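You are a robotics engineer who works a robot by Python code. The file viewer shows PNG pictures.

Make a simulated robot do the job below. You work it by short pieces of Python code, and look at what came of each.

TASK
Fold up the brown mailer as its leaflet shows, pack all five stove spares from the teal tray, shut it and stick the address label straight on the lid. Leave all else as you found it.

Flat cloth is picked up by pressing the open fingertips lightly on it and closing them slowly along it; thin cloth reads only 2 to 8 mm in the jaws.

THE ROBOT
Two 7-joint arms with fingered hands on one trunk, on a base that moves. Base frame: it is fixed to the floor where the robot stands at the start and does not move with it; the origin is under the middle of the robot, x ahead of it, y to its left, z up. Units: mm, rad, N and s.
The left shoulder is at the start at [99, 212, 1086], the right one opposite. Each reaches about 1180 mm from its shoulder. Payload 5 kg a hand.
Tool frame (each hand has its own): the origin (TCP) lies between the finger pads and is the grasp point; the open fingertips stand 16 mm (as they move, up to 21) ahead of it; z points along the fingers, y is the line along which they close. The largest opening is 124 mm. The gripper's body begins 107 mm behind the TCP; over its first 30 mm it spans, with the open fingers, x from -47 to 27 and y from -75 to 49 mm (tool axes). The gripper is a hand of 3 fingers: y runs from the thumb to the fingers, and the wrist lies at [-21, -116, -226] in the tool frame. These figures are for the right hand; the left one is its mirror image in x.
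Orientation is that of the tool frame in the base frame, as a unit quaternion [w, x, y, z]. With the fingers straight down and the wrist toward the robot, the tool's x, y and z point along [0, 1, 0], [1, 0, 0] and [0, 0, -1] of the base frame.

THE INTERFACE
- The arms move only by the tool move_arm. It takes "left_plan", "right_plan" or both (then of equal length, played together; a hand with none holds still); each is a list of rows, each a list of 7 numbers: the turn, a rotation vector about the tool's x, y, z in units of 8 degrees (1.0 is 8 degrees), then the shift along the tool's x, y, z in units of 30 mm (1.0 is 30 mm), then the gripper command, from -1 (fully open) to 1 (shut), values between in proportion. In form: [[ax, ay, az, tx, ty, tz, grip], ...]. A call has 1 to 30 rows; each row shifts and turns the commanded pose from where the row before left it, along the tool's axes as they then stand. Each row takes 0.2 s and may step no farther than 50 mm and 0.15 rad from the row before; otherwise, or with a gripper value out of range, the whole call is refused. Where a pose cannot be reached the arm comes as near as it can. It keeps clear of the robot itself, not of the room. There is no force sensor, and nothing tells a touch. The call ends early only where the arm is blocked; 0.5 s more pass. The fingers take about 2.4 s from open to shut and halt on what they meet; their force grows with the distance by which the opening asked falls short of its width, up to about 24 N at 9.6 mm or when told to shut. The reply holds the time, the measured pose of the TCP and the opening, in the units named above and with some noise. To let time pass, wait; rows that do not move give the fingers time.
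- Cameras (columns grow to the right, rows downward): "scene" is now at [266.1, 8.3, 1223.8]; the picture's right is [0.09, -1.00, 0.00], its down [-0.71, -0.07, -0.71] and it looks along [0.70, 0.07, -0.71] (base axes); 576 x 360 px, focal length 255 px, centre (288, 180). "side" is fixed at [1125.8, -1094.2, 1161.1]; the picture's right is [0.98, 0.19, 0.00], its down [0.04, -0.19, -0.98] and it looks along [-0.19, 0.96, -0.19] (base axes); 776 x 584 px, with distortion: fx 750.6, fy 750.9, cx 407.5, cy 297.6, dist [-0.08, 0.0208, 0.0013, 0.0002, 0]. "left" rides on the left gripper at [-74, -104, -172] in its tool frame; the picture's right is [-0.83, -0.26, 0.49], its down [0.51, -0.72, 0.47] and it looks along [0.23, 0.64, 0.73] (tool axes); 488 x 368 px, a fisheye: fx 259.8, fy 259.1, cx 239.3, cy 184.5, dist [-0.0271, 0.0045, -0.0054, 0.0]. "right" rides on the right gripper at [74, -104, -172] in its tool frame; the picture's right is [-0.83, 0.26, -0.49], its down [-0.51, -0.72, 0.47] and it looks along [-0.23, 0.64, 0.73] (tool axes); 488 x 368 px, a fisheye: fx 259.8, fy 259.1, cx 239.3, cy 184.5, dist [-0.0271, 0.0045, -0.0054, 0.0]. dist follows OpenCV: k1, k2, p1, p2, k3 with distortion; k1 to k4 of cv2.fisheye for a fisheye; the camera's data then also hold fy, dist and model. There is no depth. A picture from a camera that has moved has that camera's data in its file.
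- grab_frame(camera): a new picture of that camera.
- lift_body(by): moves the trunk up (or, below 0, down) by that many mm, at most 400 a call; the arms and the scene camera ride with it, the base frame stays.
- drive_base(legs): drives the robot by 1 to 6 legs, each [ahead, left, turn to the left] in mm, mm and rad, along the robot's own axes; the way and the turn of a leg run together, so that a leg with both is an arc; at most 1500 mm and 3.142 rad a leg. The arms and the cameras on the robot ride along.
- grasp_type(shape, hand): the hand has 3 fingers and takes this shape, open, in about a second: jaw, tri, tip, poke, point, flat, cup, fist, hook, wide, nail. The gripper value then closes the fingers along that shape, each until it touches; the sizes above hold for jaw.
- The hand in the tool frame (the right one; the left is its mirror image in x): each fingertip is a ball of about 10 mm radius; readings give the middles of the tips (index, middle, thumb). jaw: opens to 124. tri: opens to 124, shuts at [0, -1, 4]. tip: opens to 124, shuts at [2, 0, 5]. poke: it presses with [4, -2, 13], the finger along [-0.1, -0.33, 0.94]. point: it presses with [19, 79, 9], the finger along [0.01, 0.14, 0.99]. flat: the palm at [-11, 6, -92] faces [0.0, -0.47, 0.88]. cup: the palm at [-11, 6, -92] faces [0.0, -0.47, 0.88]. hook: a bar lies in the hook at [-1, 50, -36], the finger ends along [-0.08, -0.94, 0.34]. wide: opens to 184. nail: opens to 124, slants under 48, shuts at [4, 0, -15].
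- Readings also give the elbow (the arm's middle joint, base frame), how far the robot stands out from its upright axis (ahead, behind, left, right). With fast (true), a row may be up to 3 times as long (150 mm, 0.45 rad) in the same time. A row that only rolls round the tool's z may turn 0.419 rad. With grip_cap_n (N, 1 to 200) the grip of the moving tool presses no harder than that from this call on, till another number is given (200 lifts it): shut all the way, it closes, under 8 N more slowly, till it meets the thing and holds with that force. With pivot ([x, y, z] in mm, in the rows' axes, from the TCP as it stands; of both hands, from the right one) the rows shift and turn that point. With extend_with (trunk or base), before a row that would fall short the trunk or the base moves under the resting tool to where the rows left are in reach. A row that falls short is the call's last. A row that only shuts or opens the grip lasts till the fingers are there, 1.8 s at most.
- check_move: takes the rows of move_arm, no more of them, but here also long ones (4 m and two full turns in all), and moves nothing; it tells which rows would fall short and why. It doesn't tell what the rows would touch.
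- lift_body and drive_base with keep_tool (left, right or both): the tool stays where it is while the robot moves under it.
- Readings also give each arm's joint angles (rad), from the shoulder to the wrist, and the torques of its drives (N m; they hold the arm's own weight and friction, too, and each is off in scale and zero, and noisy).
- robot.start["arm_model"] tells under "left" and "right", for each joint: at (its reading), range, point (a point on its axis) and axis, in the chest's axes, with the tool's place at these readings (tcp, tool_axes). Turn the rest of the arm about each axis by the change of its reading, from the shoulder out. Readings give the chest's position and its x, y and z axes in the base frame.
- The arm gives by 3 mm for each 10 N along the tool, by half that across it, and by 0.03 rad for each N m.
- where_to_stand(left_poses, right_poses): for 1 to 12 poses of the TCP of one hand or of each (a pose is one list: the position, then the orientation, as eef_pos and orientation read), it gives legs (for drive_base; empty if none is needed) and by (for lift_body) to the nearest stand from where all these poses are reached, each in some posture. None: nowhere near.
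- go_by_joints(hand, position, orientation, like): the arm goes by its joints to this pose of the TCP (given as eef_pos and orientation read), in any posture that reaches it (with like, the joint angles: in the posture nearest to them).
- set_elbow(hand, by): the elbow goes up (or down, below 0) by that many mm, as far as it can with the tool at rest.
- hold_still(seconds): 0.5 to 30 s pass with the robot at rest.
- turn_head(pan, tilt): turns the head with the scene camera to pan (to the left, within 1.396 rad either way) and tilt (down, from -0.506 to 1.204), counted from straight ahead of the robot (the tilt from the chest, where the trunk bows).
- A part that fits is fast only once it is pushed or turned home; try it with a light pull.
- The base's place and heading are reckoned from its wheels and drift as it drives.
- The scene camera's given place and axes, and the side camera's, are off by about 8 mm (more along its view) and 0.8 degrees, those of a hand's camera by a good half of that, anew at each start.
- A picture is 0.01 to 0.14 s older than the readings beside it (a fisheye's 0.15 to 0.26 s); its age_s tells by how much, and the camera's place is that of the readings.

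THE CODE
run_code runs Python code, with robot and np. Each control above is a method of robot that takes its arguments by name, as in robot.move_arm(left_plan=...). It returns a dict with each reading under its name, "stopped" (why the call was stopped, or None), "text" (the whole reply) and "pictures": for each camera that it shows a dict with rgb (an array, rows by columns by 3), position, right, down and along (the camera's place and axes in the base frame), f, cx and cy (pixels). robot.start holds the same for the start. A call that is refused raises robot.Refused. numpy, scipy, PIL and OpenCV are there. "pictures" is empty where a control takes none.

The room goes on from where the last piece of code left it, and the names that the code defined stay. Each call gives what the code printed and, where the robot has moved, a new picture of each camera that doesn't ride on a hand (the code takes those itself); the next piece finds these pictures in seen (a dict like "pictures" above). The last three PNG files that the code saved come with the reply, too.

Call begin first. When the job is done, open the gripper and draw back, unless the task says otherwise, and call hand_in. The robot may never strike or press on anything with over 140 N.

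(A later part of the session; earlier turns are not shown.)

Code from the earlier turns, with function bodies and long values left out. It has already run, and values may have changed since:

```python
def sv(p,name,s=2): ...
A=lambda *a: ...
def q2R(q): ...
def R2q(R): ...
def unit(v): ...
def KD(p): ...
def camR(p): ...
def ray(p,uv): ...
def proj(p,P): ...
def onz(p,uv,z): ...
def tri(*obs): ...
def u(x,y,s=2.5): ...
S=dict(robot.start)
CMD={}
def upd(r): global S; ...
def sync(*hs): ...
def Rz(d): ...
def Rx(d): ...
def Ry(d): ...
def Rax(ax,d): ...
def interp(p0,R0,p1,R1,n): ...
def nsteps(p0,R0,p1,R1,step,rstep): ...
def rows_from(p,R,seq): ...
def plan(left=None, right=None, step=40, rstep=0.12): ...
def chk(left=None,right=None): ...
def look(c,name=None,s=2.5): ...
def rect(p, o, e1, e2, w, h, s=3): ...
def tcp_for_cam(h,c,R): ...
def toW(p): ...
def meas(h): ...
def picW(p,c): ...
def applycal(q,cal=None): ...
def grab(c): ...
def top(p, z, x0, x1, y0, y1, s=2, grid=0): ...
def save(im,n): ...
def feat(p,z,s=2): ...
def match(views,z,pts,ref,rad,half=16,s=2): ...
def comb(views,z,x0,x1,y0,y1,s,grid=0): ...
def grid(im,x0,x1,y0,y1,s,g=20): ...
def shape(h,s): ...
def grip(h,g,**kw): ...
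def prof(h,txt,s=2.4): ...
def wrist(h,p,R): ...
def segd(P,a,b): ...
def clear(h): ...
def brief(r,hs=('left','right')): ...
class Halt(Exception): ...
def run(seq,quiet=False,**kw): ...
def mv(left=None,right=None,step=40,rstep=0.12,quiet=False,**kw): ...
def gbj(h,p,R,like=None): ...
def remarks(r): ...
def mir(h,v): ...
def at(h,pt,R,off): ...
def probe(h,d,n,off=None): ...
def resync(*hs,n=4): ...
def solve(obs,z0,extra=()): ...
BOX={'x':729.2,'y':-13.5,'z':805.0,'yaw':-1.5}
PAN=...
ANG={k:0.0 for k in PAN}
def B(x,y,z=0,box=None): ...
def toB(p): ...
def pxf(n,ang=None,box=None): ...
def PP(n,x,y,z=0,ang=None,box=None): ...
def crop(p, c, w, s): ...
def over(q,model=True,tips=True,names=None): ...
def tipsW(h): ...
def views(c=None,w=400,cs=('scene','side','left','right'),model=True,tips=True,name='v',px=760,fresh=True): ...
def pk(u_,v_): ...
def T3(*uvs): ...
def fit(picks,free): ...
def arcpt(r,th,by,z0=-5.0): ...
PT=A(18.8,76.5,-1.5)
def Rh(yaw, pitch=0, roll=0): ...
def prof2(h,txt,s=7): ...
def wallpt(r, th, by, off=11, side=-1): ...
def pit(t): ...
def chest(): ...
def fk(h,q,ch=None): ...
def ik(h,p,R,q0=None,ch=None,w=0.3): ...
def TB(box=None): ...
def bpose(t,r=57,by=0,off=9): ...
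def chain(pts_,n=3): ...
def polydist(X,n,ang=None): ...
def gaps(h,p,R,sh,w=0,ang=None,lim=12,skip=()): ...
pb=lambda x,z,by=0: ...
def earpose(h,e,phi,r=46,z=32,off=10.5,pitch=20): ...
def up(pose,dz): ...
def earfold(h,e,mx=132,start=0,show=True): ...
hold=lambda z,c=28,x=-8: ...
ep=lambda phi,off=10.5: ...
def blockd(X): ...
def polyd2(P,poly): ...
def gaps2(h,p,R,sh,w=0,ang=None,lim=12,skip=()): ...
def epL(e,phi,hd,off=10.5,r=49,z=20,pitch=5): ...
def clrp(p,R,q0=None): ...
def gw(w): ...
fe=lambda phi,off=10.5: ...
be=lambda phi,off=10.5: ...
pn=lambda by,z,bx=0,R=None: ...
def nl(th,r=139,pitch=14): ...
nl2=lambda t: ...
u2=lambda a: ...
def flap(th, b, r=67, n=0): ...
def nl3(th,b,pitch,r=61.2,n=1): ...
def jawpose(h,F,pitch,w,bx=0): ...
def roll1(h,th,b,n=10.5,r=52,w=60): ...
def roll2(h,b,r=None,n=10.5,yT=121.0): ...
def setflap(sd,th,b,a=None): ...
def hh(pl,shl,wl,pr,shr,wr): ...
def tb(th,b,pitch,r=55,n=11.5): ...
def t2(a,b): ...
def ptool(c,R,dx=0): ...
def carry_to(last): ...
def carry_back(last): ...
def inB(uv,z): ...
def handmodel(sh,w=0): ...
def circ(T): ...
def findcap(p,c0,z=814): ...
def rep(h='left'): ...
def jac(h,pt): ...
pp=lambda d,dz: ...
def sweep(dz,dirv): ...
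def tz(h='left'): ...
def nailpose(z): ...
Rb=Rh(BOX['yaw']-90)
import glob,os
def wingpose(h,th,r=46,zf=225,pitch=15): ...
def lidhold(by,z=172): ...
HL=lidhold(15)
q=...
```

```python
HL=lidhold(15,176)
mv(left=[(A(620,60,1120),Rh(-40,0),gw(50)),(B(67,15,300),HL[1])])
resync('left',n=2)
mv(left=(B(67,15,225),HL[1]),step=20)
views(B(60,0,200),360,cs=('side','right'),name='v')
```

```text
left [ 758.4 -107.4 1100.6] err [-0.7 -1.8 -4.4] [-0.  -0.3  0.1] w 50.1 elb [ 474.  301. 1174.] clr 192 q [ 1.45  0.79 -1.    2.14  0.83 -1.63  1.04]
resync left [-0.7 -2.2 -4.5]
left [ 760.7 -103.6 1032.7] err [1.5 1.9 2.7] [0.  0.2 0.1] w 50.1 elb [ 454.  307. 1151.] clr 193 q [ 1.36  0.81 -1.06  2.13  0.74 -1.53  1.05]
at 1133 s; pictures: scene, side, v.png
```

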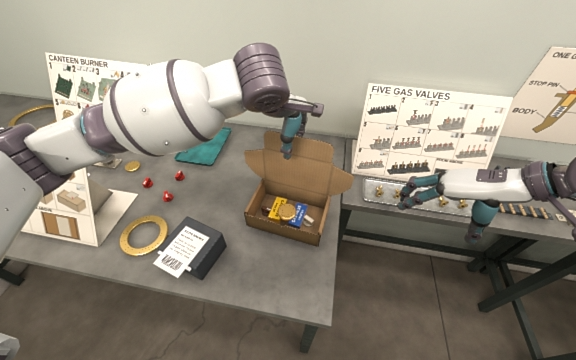

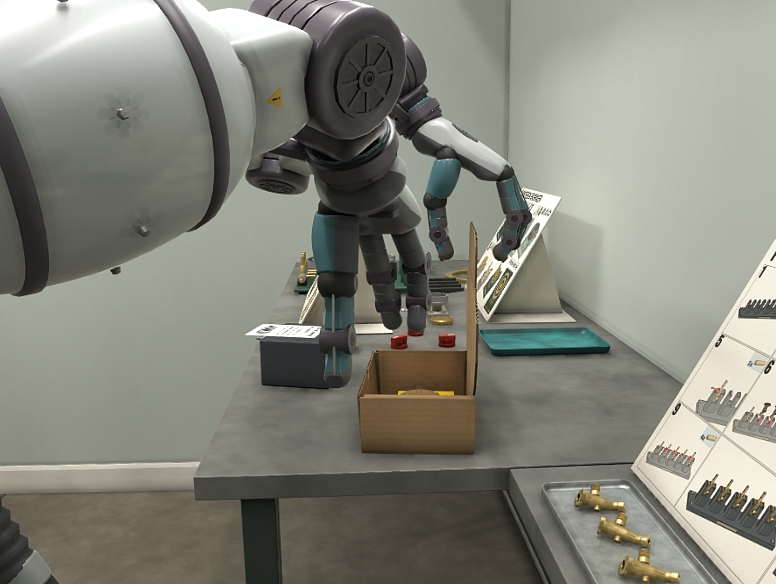

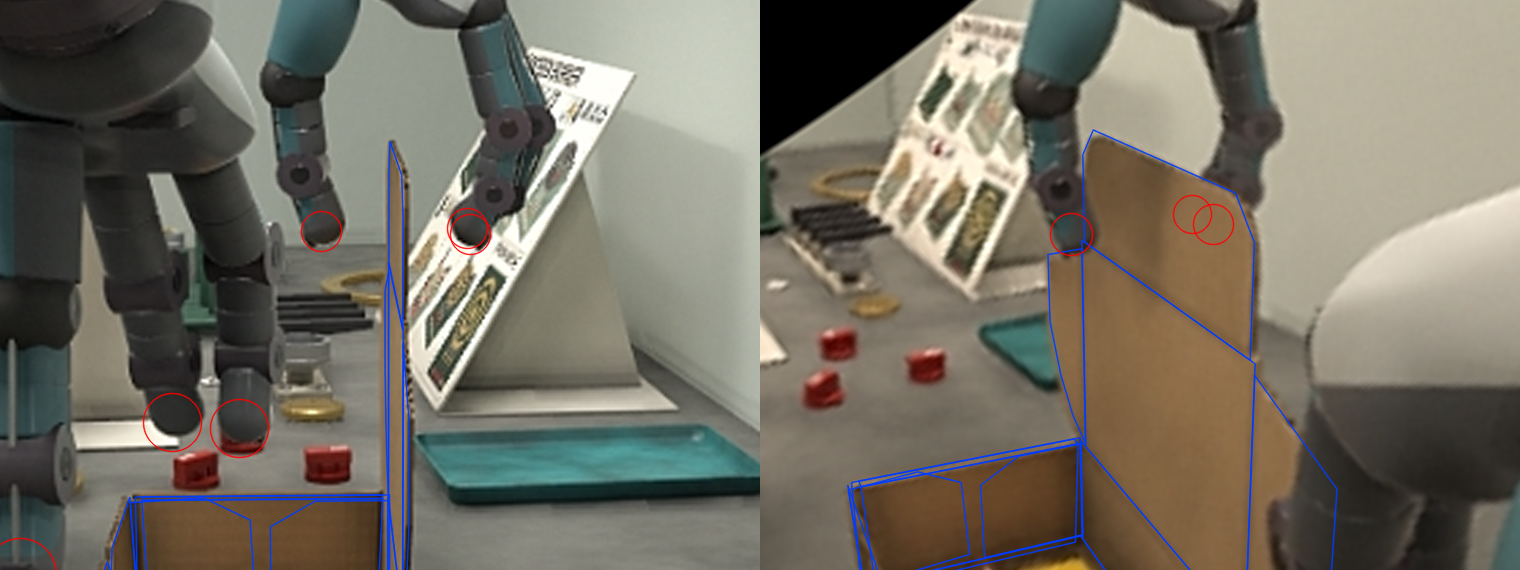

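```python
mv(left=HL,step=20); resync('left',n=2); mv(left=HL)
grip('left',gw(14),grip_cap_n=20); grip('left',1.0); upd(robot.hold_still(seconds=0.5)); print(S['left_gripper_width'],S['left_fingertips'])
shape('right','point')
p,R,_=wingpose('right',-16)
mv(right=[(p+A(0,-30,70),R),(p,R)]); resync('right',n=2); mv(right=(p,R))
views(B(50,-90,150),300,name='v')
```

```text
left [ 761.1 -103.   983.5] err [2.  2.5 2.5] [0.2 0.1 0.1] w 50.1 elb [ 442.  309. 1127.] clr 192 q [ 1.3   0.81 -1.08  2.11  0.66 -1.47  1.05]
resync left [1.7 2.4 2.5]
left [ 758.7 -105.5  981.7] err [-0.5  0.1  0.7] [0.  0.2 0.1] w 50.1 elb [ 442.  309. 1127.] clr 192 q [ 1.29  0.81 -1.09  2.11  0.65 -1.48  1.06]
0.2 [[-9.4, 7.0, 4.8], [15.0, 8.1, 4.1], [-0.1, -10.3, 2.7]]
right [ 785.3 -336.   943.3] err [-0.9 -1.6  1.5] [0.2 0.  0. ] w 119.1 elb [ 416. -709. 1024.] clr 206 q [ 1.01  0.64 -0.61  1.64  1.61 -1.31 -0.94]
resync right [-1.  -1.6  1.5]
right [ 786.7 -334.4  941. ] err [ 0.5  0.1 -0.8] [ 0.2 -0.1  0. ] w 119.1 elb [ 417. -706. 1022.] clr 203 q [ 1.01  0.64 -0.61  1.64  1.61 -1.3  -0.94]
at 1147 s; pictures: scene, side, v.png
```

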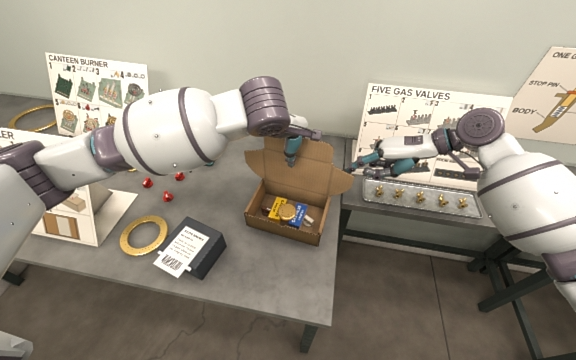

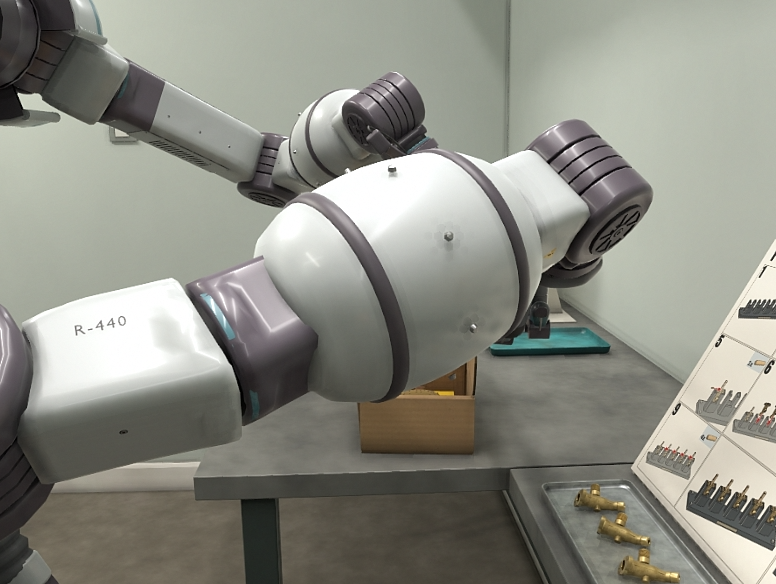

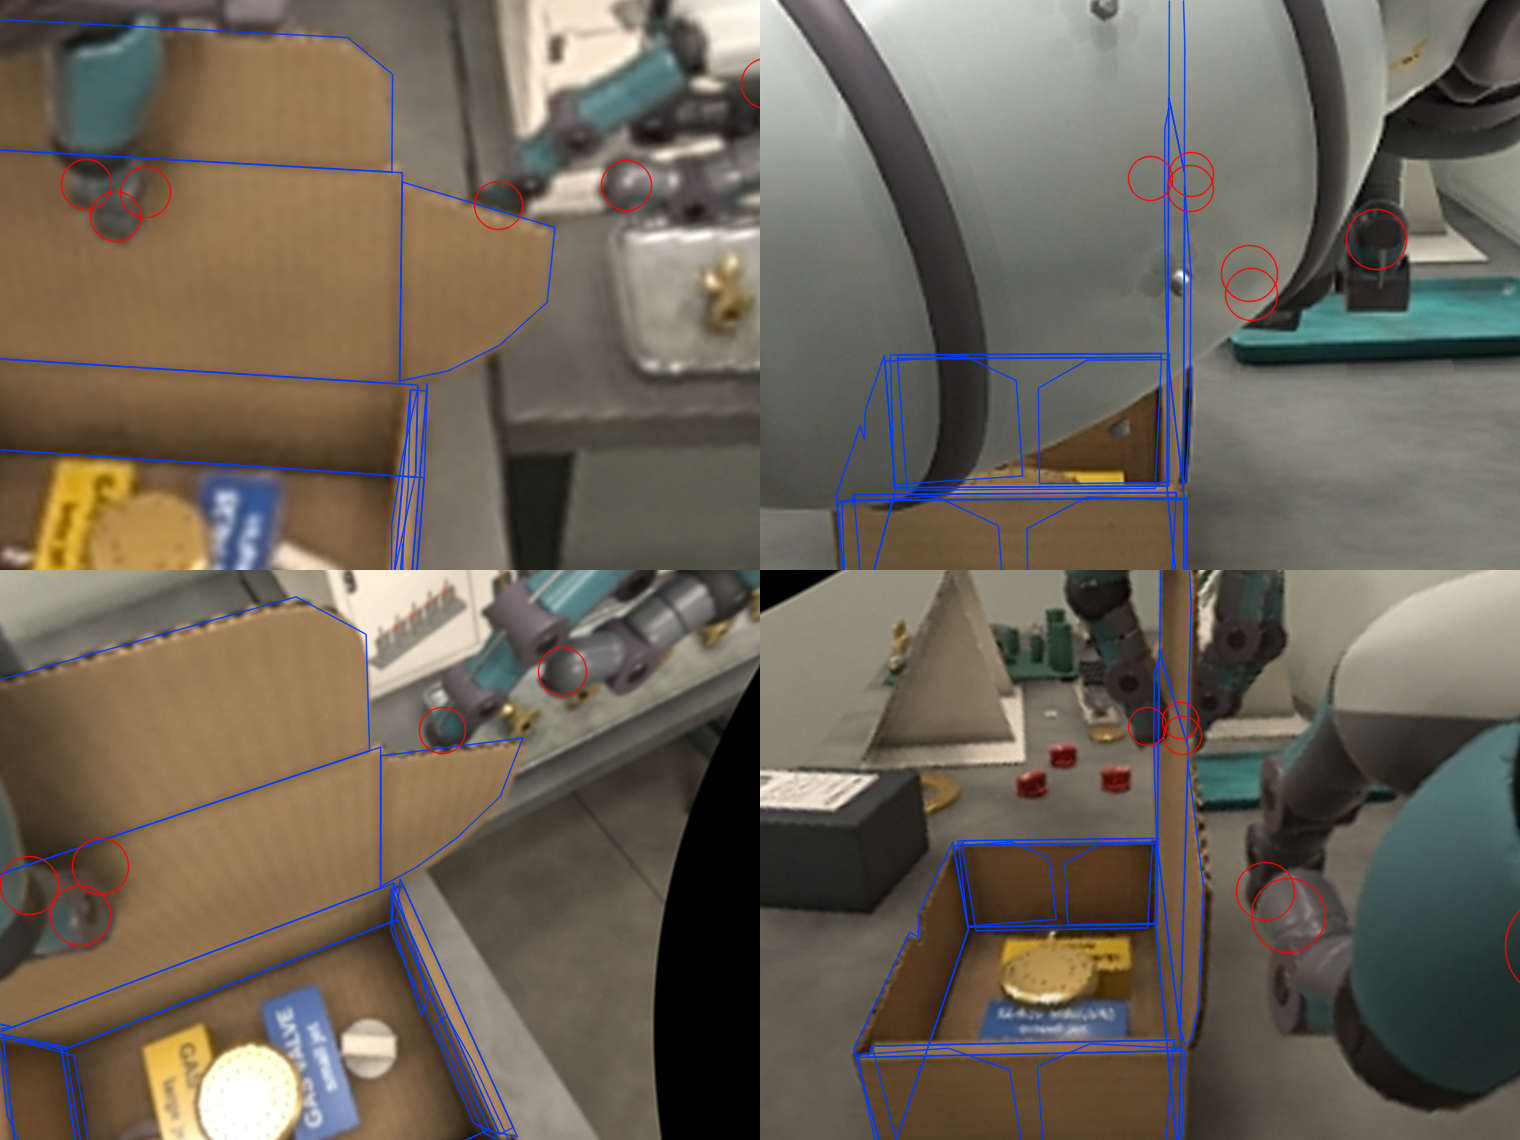

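```python
mv(right=[wingpose('right',t)[:2] for t in range(-10,76,5)],step=6)
ANG['wingR']=75
views(B(50,-90,150),300,name='v')
```

```text
right [ 712.3 -313.2  939.2] err [-0.2  0.9 -2.6] [-0.1  0.2 -0.2] w 0.0 elb [ 360. -744. 1014.] clr 268 q [ 0.87  0.73 -0.61  1.92  1.48 -1.15 -0.68]
at 1151 s; pictures: scene, side, v.png
```

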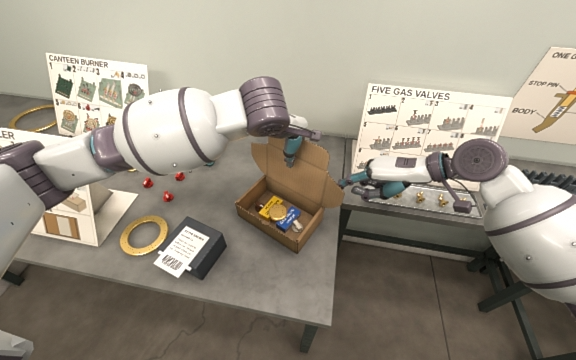

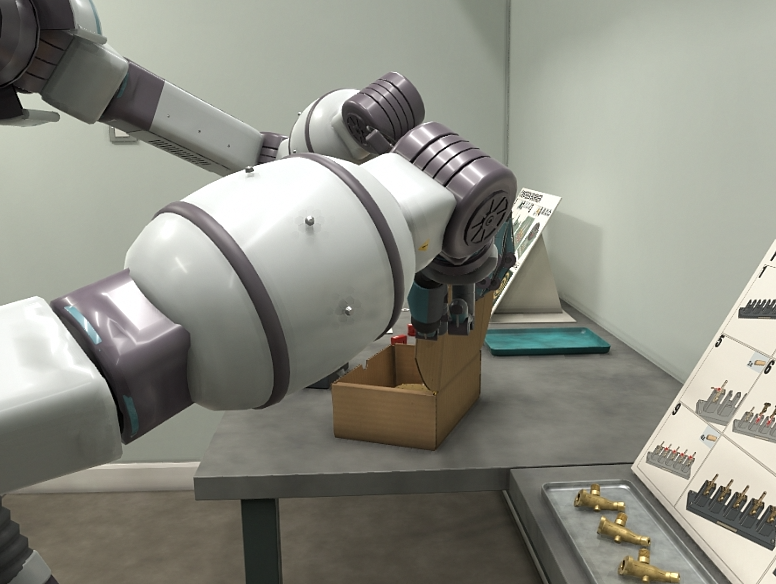

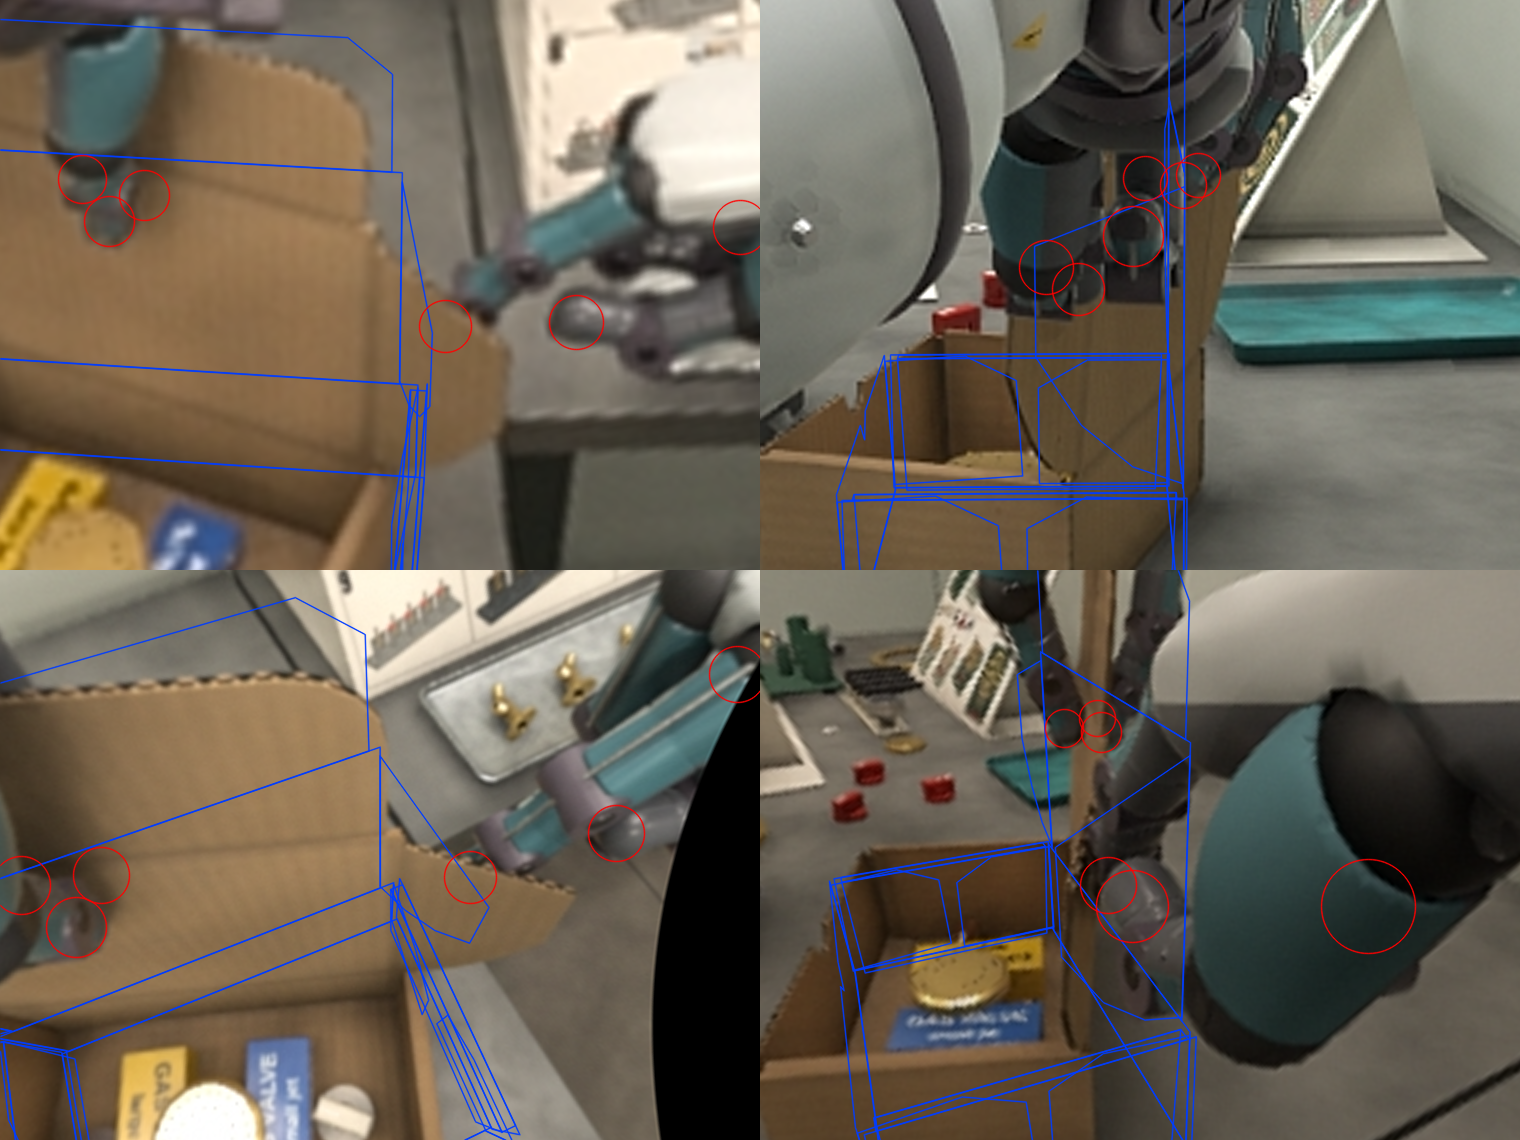

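```python
mv(right=[wingpose('right',t)[:2] for t in (60,40,20,0,-16)],step=15)
ANG['wingR']=0
views(B(30,-20,120),420,name='v',cs=('scene','left','right','side'))
print(S['left_fingertips'],S['left_gripper_width'])
```

```text
right [ 786.4 -334.5  939.2] err [ 0.1 -0.1 -2.6] [-0.1  0.4 -0.2] w 119.1 elb [ 419. -710. 1027.] clr 203 q [ 1.01  0.64 -0.62  1.64  1.61 -1.3  -0.93]
[[-8.1, 5.1, 4.7], [17.4, 11.6, 4.8], [0.9, -11.0, 2.7]] 0.2
at 1153 s; pictures: scene, side, v.png
```

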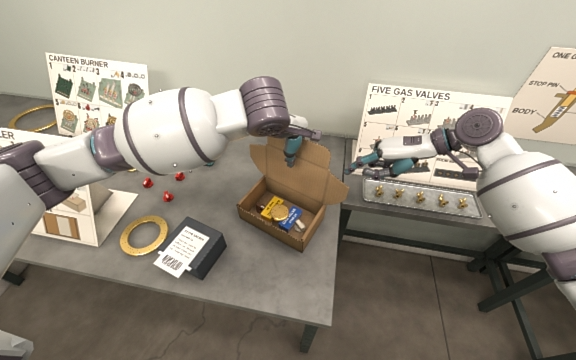

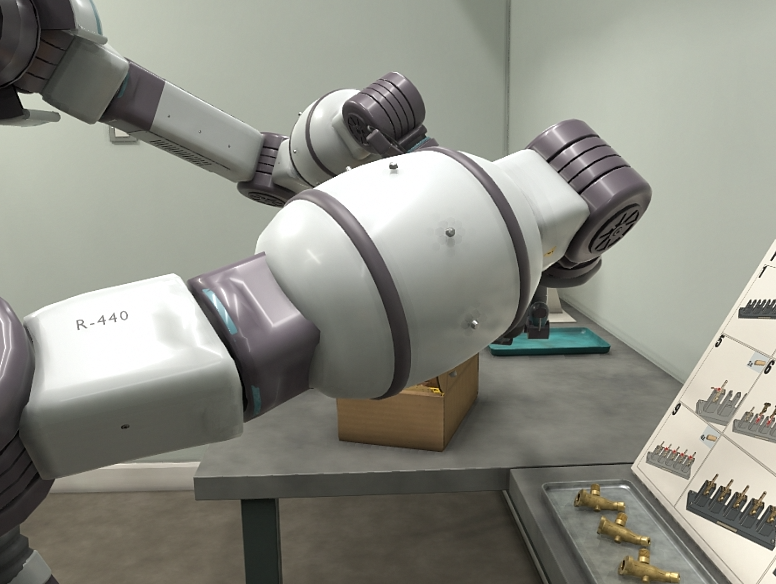

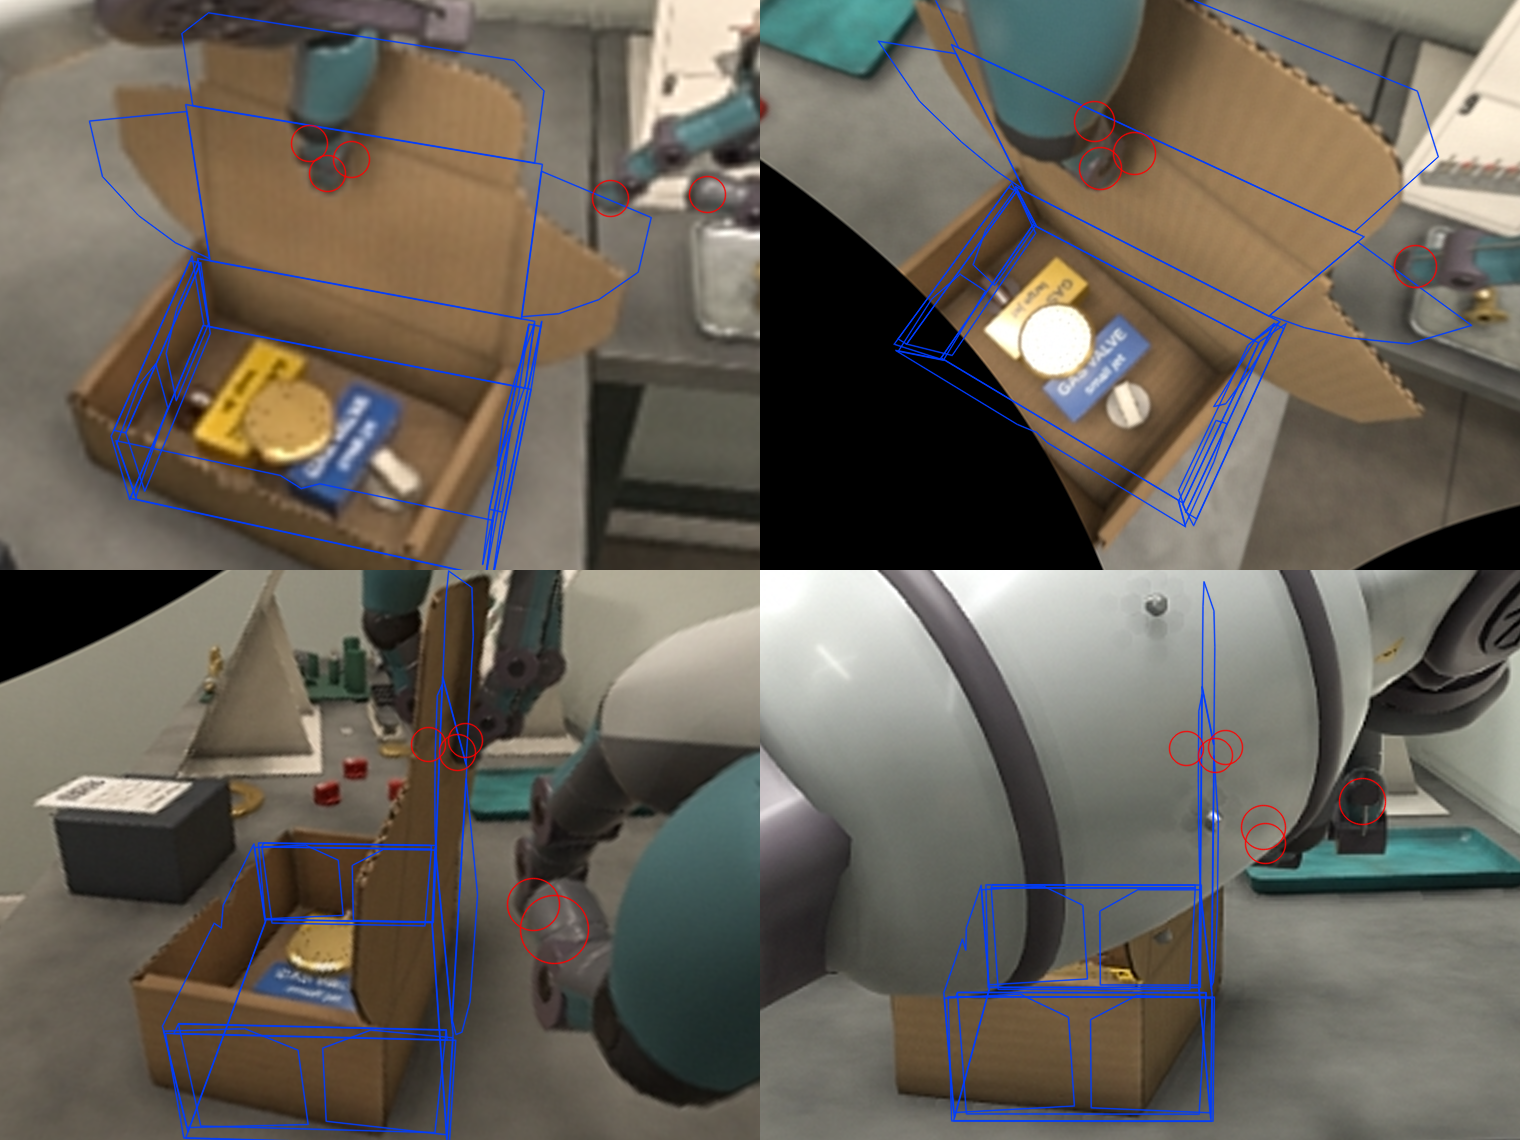

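```python
fit([('wingR',(238,-157),(626,275)),('wingL',(238,157),(116,88)),('front',(-136,105),(72,398)),
     ('wingR',(238,-157),(1424,413)),('lid',(263,-97),(1330,279)),
     ('base',(67,-109),(384,1133)),('base',(-67,-109),(153,1083)),('base',(-67,-109),(897,1092)),('base',(67,-109),(1143,1109))],['x','y','yaw','lid'])
views(B(30,-20,120),420,name='v',cs=('scene','left','right','side'),fresh=False)
```

```text
{'x': 685.4, 'y': -96.0, 'yaw': -17.6, 'lid': -2.8} res [1.5 2.8 1.1 2.2 3.4 2.9 1.5 3.4 3.4]
at 1153 s; pictures: v.png
```

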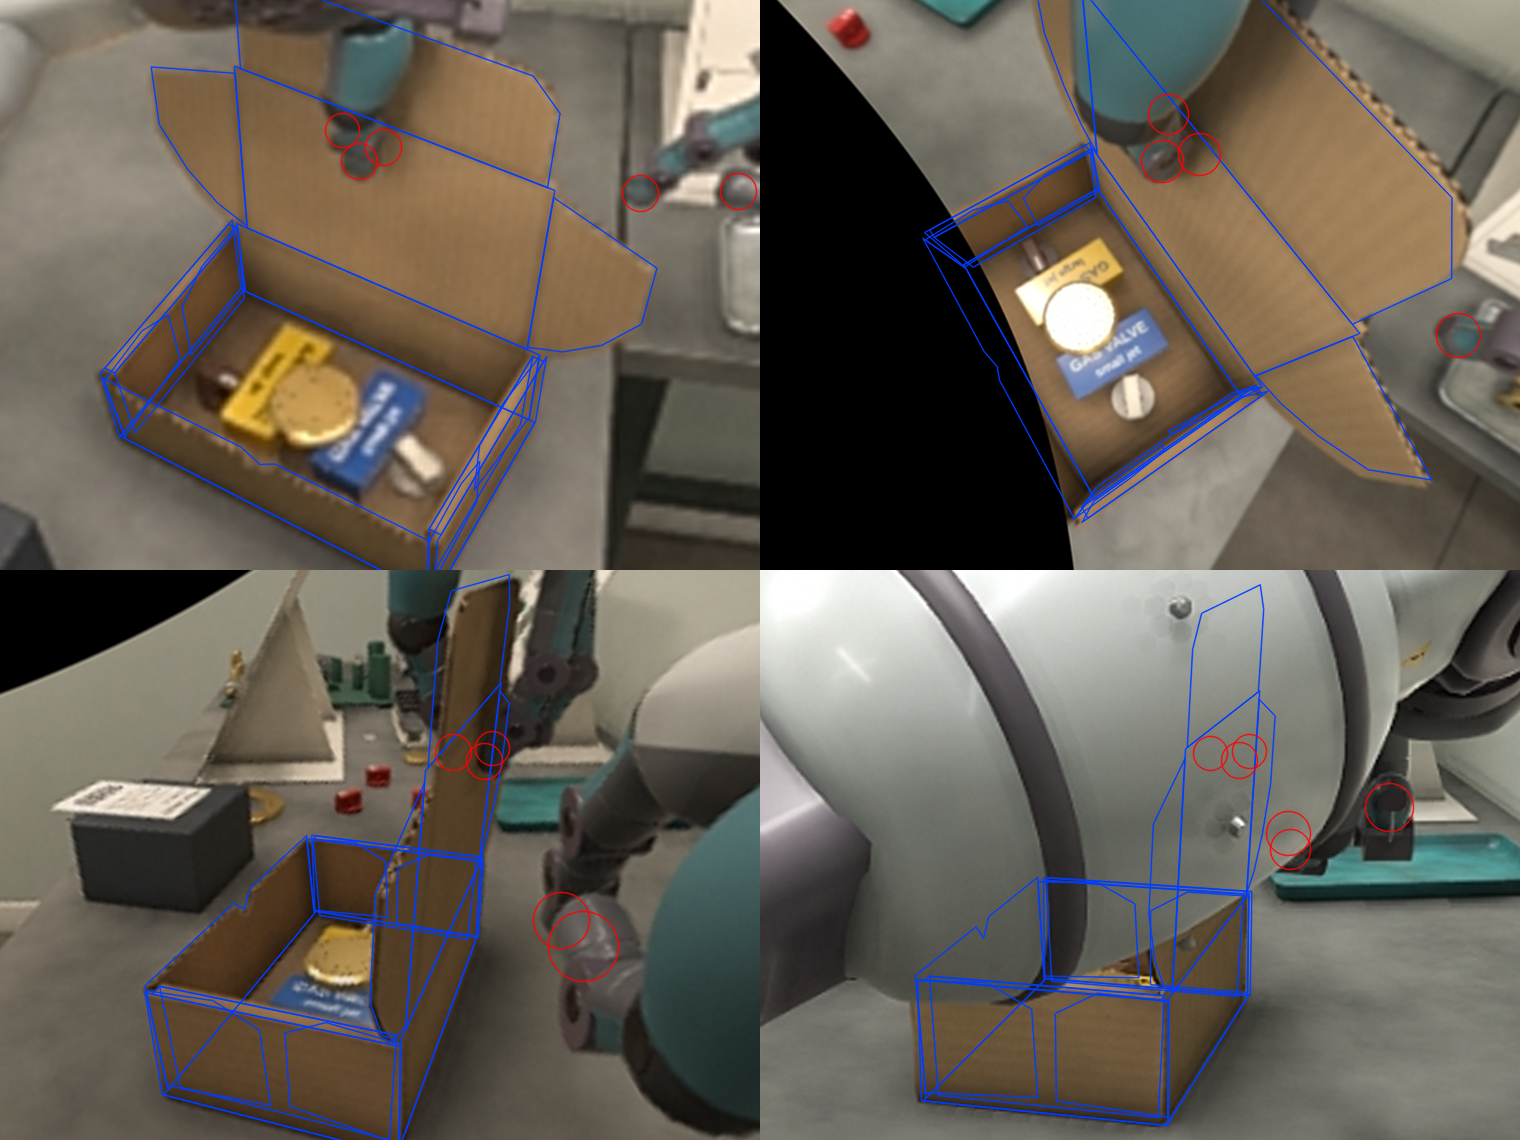

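```python
p0,R0=CMD['left']
mv(left=(p0+A(0,14,0),Rh(12)),step=3,rstep=0.03)
print(S['left_fingertips'])
BOX.update(yaw=0,x=692,y=-106); ANG['lid']=0
views(B(30,-20,120),420,name='v',cs=('scene','left','right','side'))
```

```text
left [759.1 -92.1 981.1] err [-0.1 -0.6  0.1] [ 0.   0.2 -0.5] w 0.2 elb [ 448.  295. 1116.] clr 187 q [ 1.28  0.77 -1.08  2.11  0.57 -1.65  1.29]
[[-9.2, 5.2, 5.1], [17.2, 9.7, 5.6], [0.3, -11.5, 3.2]]
at 1156 s; pictures: scene, side, v.png
```

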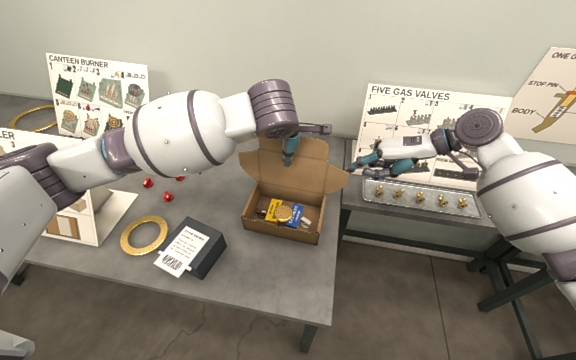

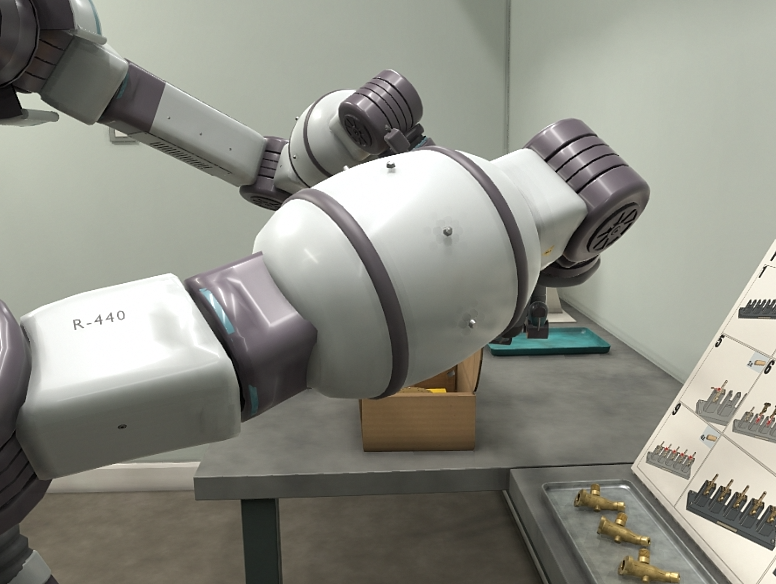

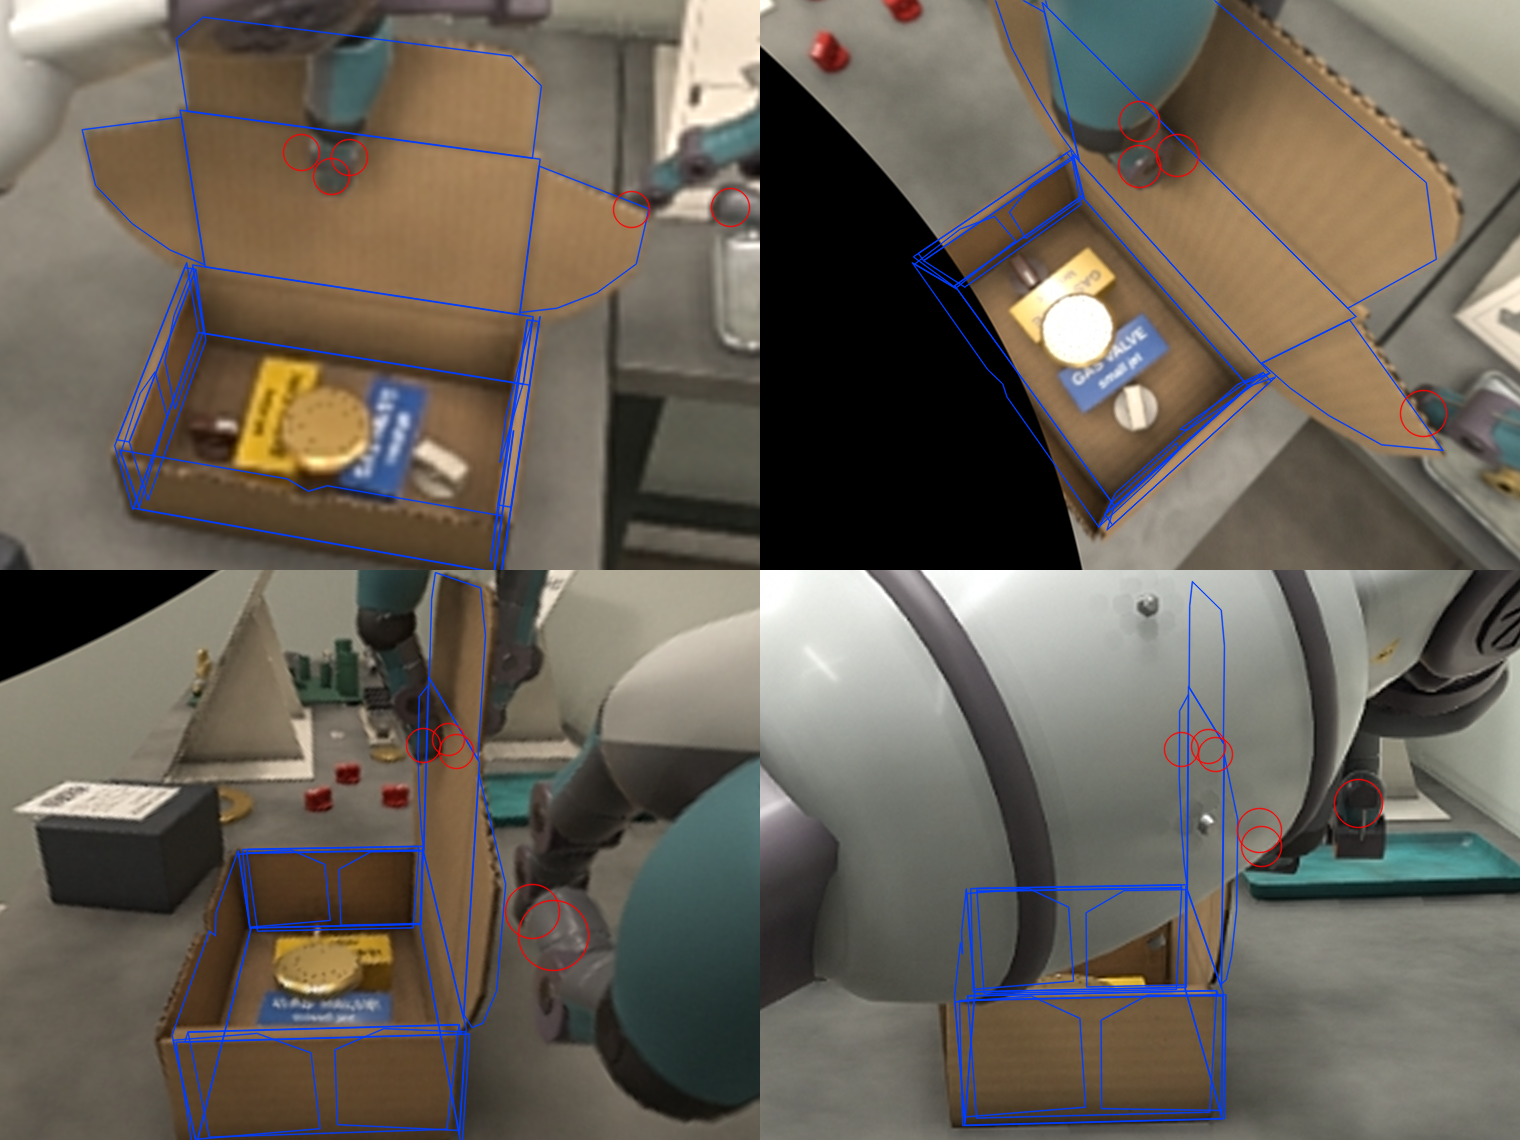

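```python
mv(left=(None,Rh(2)),rstep=0.05,quiet=True)
grip('left',gw(24)); upd(robot.hold_still(seconds=0.5))
BOX.update(yaw=-1,x=687,y=-106)
mv(left=(B(67,-28,181),Rh(-1,4)),step=15)
views(B(30,-20,120),420,name='v',cs=('scene','left','right','side'))
```

```text
left [ 753.1 -135.3  985.9] err [-0.4 -0.1 -0.1] [ 0.4  0.  -0.1] w 24.6 elb [ 453.  289. 1113.] clr 184 q [ 1.28  0.75 -1.12  2.15  0.53 -1.54  1.16]
at 1160 s; pictures: scene, side, v.png
```

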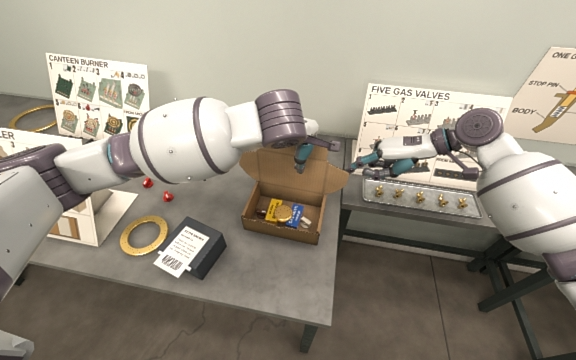

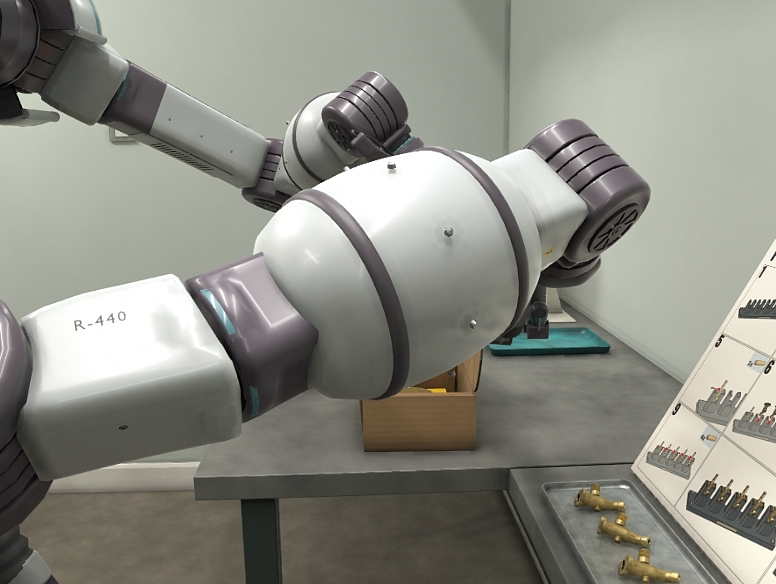

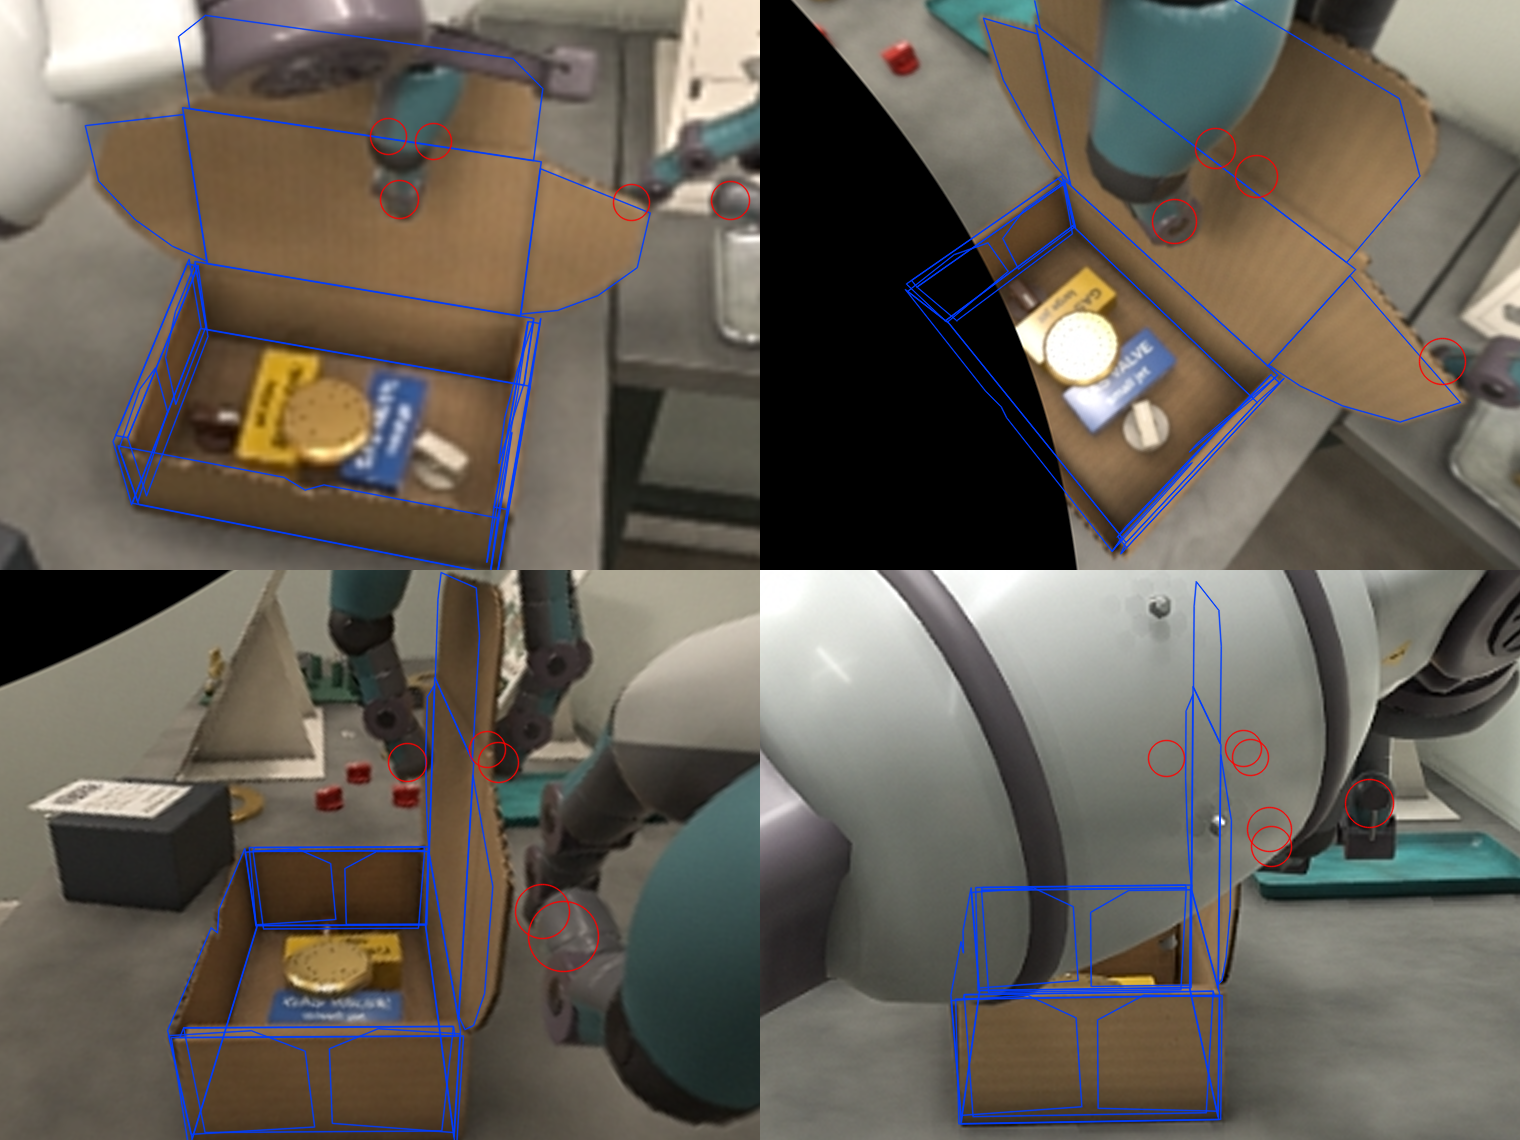

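```python
BOX.update(yaw=0.3,x=688,y=-106.5)
mv(left=(B(68,-28,183),Rh(0.3,4)),quiet=True)
grip('left',gw(12),grip_cap_n=200); grip('left',1.0); upd(robot.hold_still(seconds=0.5)); print(S['left_gripper_width'],S['left_fingertips'])
def tq(h,n=3):
    o=[]
    for i in range(n): upd(robot.hold_still(seconds=0.5)); o.append(S[h+'_joint torques'])
    return np.mean(o,0)
t0=tq('left')
def force(h,t0,pt=None,n=2):
    J=jac(h,meas(h)[0] if pt is None else pt); d=tq(h,n)-t0
    return np.linalg.lstsq(J.T,d,rcond=None)[0].round(1)
for i in range(3):
    mv(left=(CMD['left'][0]+A(0,0,-3),None),quiet=True); print(force('left',t0),(meas('left')[0]-CMD['left'][0]).round(1),S['left_fingertips'])
views(B(30,-20,120),420,name='v',cs=('left','right'))
```

```text
0.3 [[-7.1, 8.5, 4.2], [15.8, 8.0, 5.1], [0.4, -9.2, 2.6]]
[-0.5 -2.8 -4.4] [-0.8  0.   3.1] [[-8.0, 8.3, 3.6], [15.2, 7.1, 4.5], [0.4, -9.2, 2.6]]
[ -0.5  -3.1 -10.1] [-0.4 -0.4  5.6] [[-8.0, 8.3, 3.6], [16.7, 7.6, 5.2], [0.4, -9.2, 2.6]]
[  0.1  -2.  -14.2] [-0.1 -0.3  7.8] [[-8.0, 8.3, 3.6], [16.3, 8.7, 3.8], [0.4, -9.2, 2.6]]
at 1169 s; pictures: scene, side, v.png
```

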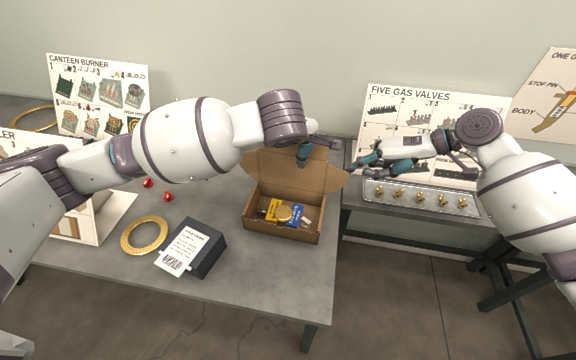

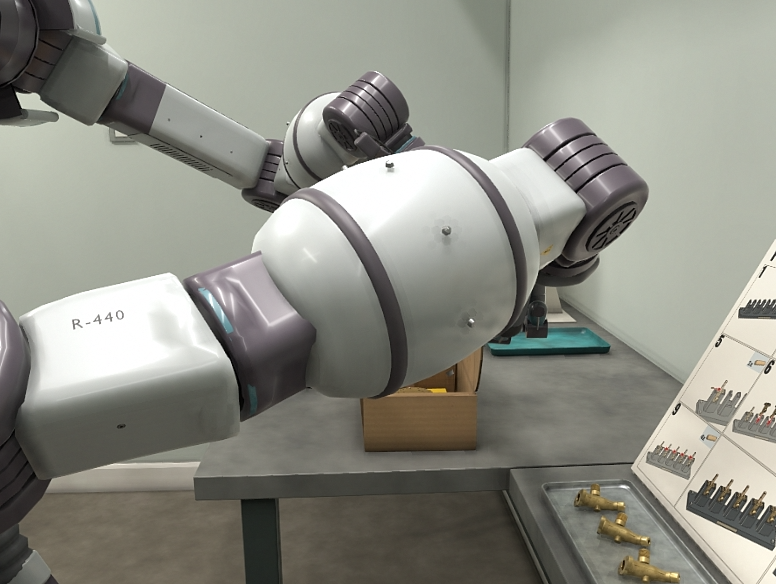

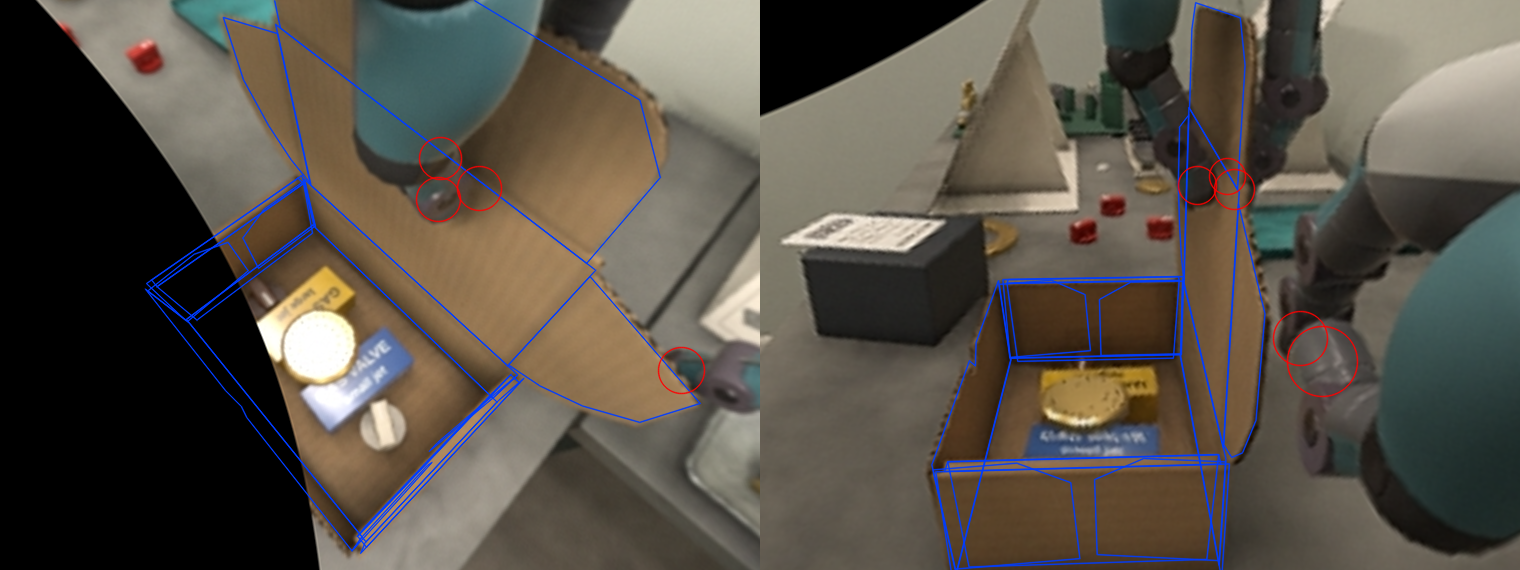

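```python
mv(right=wingpose('right',-12,r=49)[:2],quiet=True)
tr0=tq('right')
mv(right=[wingpose('right',t,r=49)[:2] for t in range(-10,41,5)],step=5)
print(force('right',tr0,tipsW('right')[0]),force('left',t0),S['left_fingertips'])
ANG['wingR']=40
views(B(50,-70,130),330,name='v',cs=('left','right'))
```

```text
right [ 748.4 -322.5  941.1] err [-0.4  0.2 -0.7] [-0.1  0.2 -0.1] w 119.1 elb [ 397. -717. 1021.] clr 237 q [ 0.97  0.66 -0.62  1.74  1.6  -1.29 -0.9 ]
[-2.9 -0.3 -2.5] [  0.9  -3.6 -14.2] [[-8.9, 8.8, 4.0], [14.1, 7.7, 4.3], [-0.5, -9.1, 3.3]]
at 1176 s; pictures: scene, side, v.png
```

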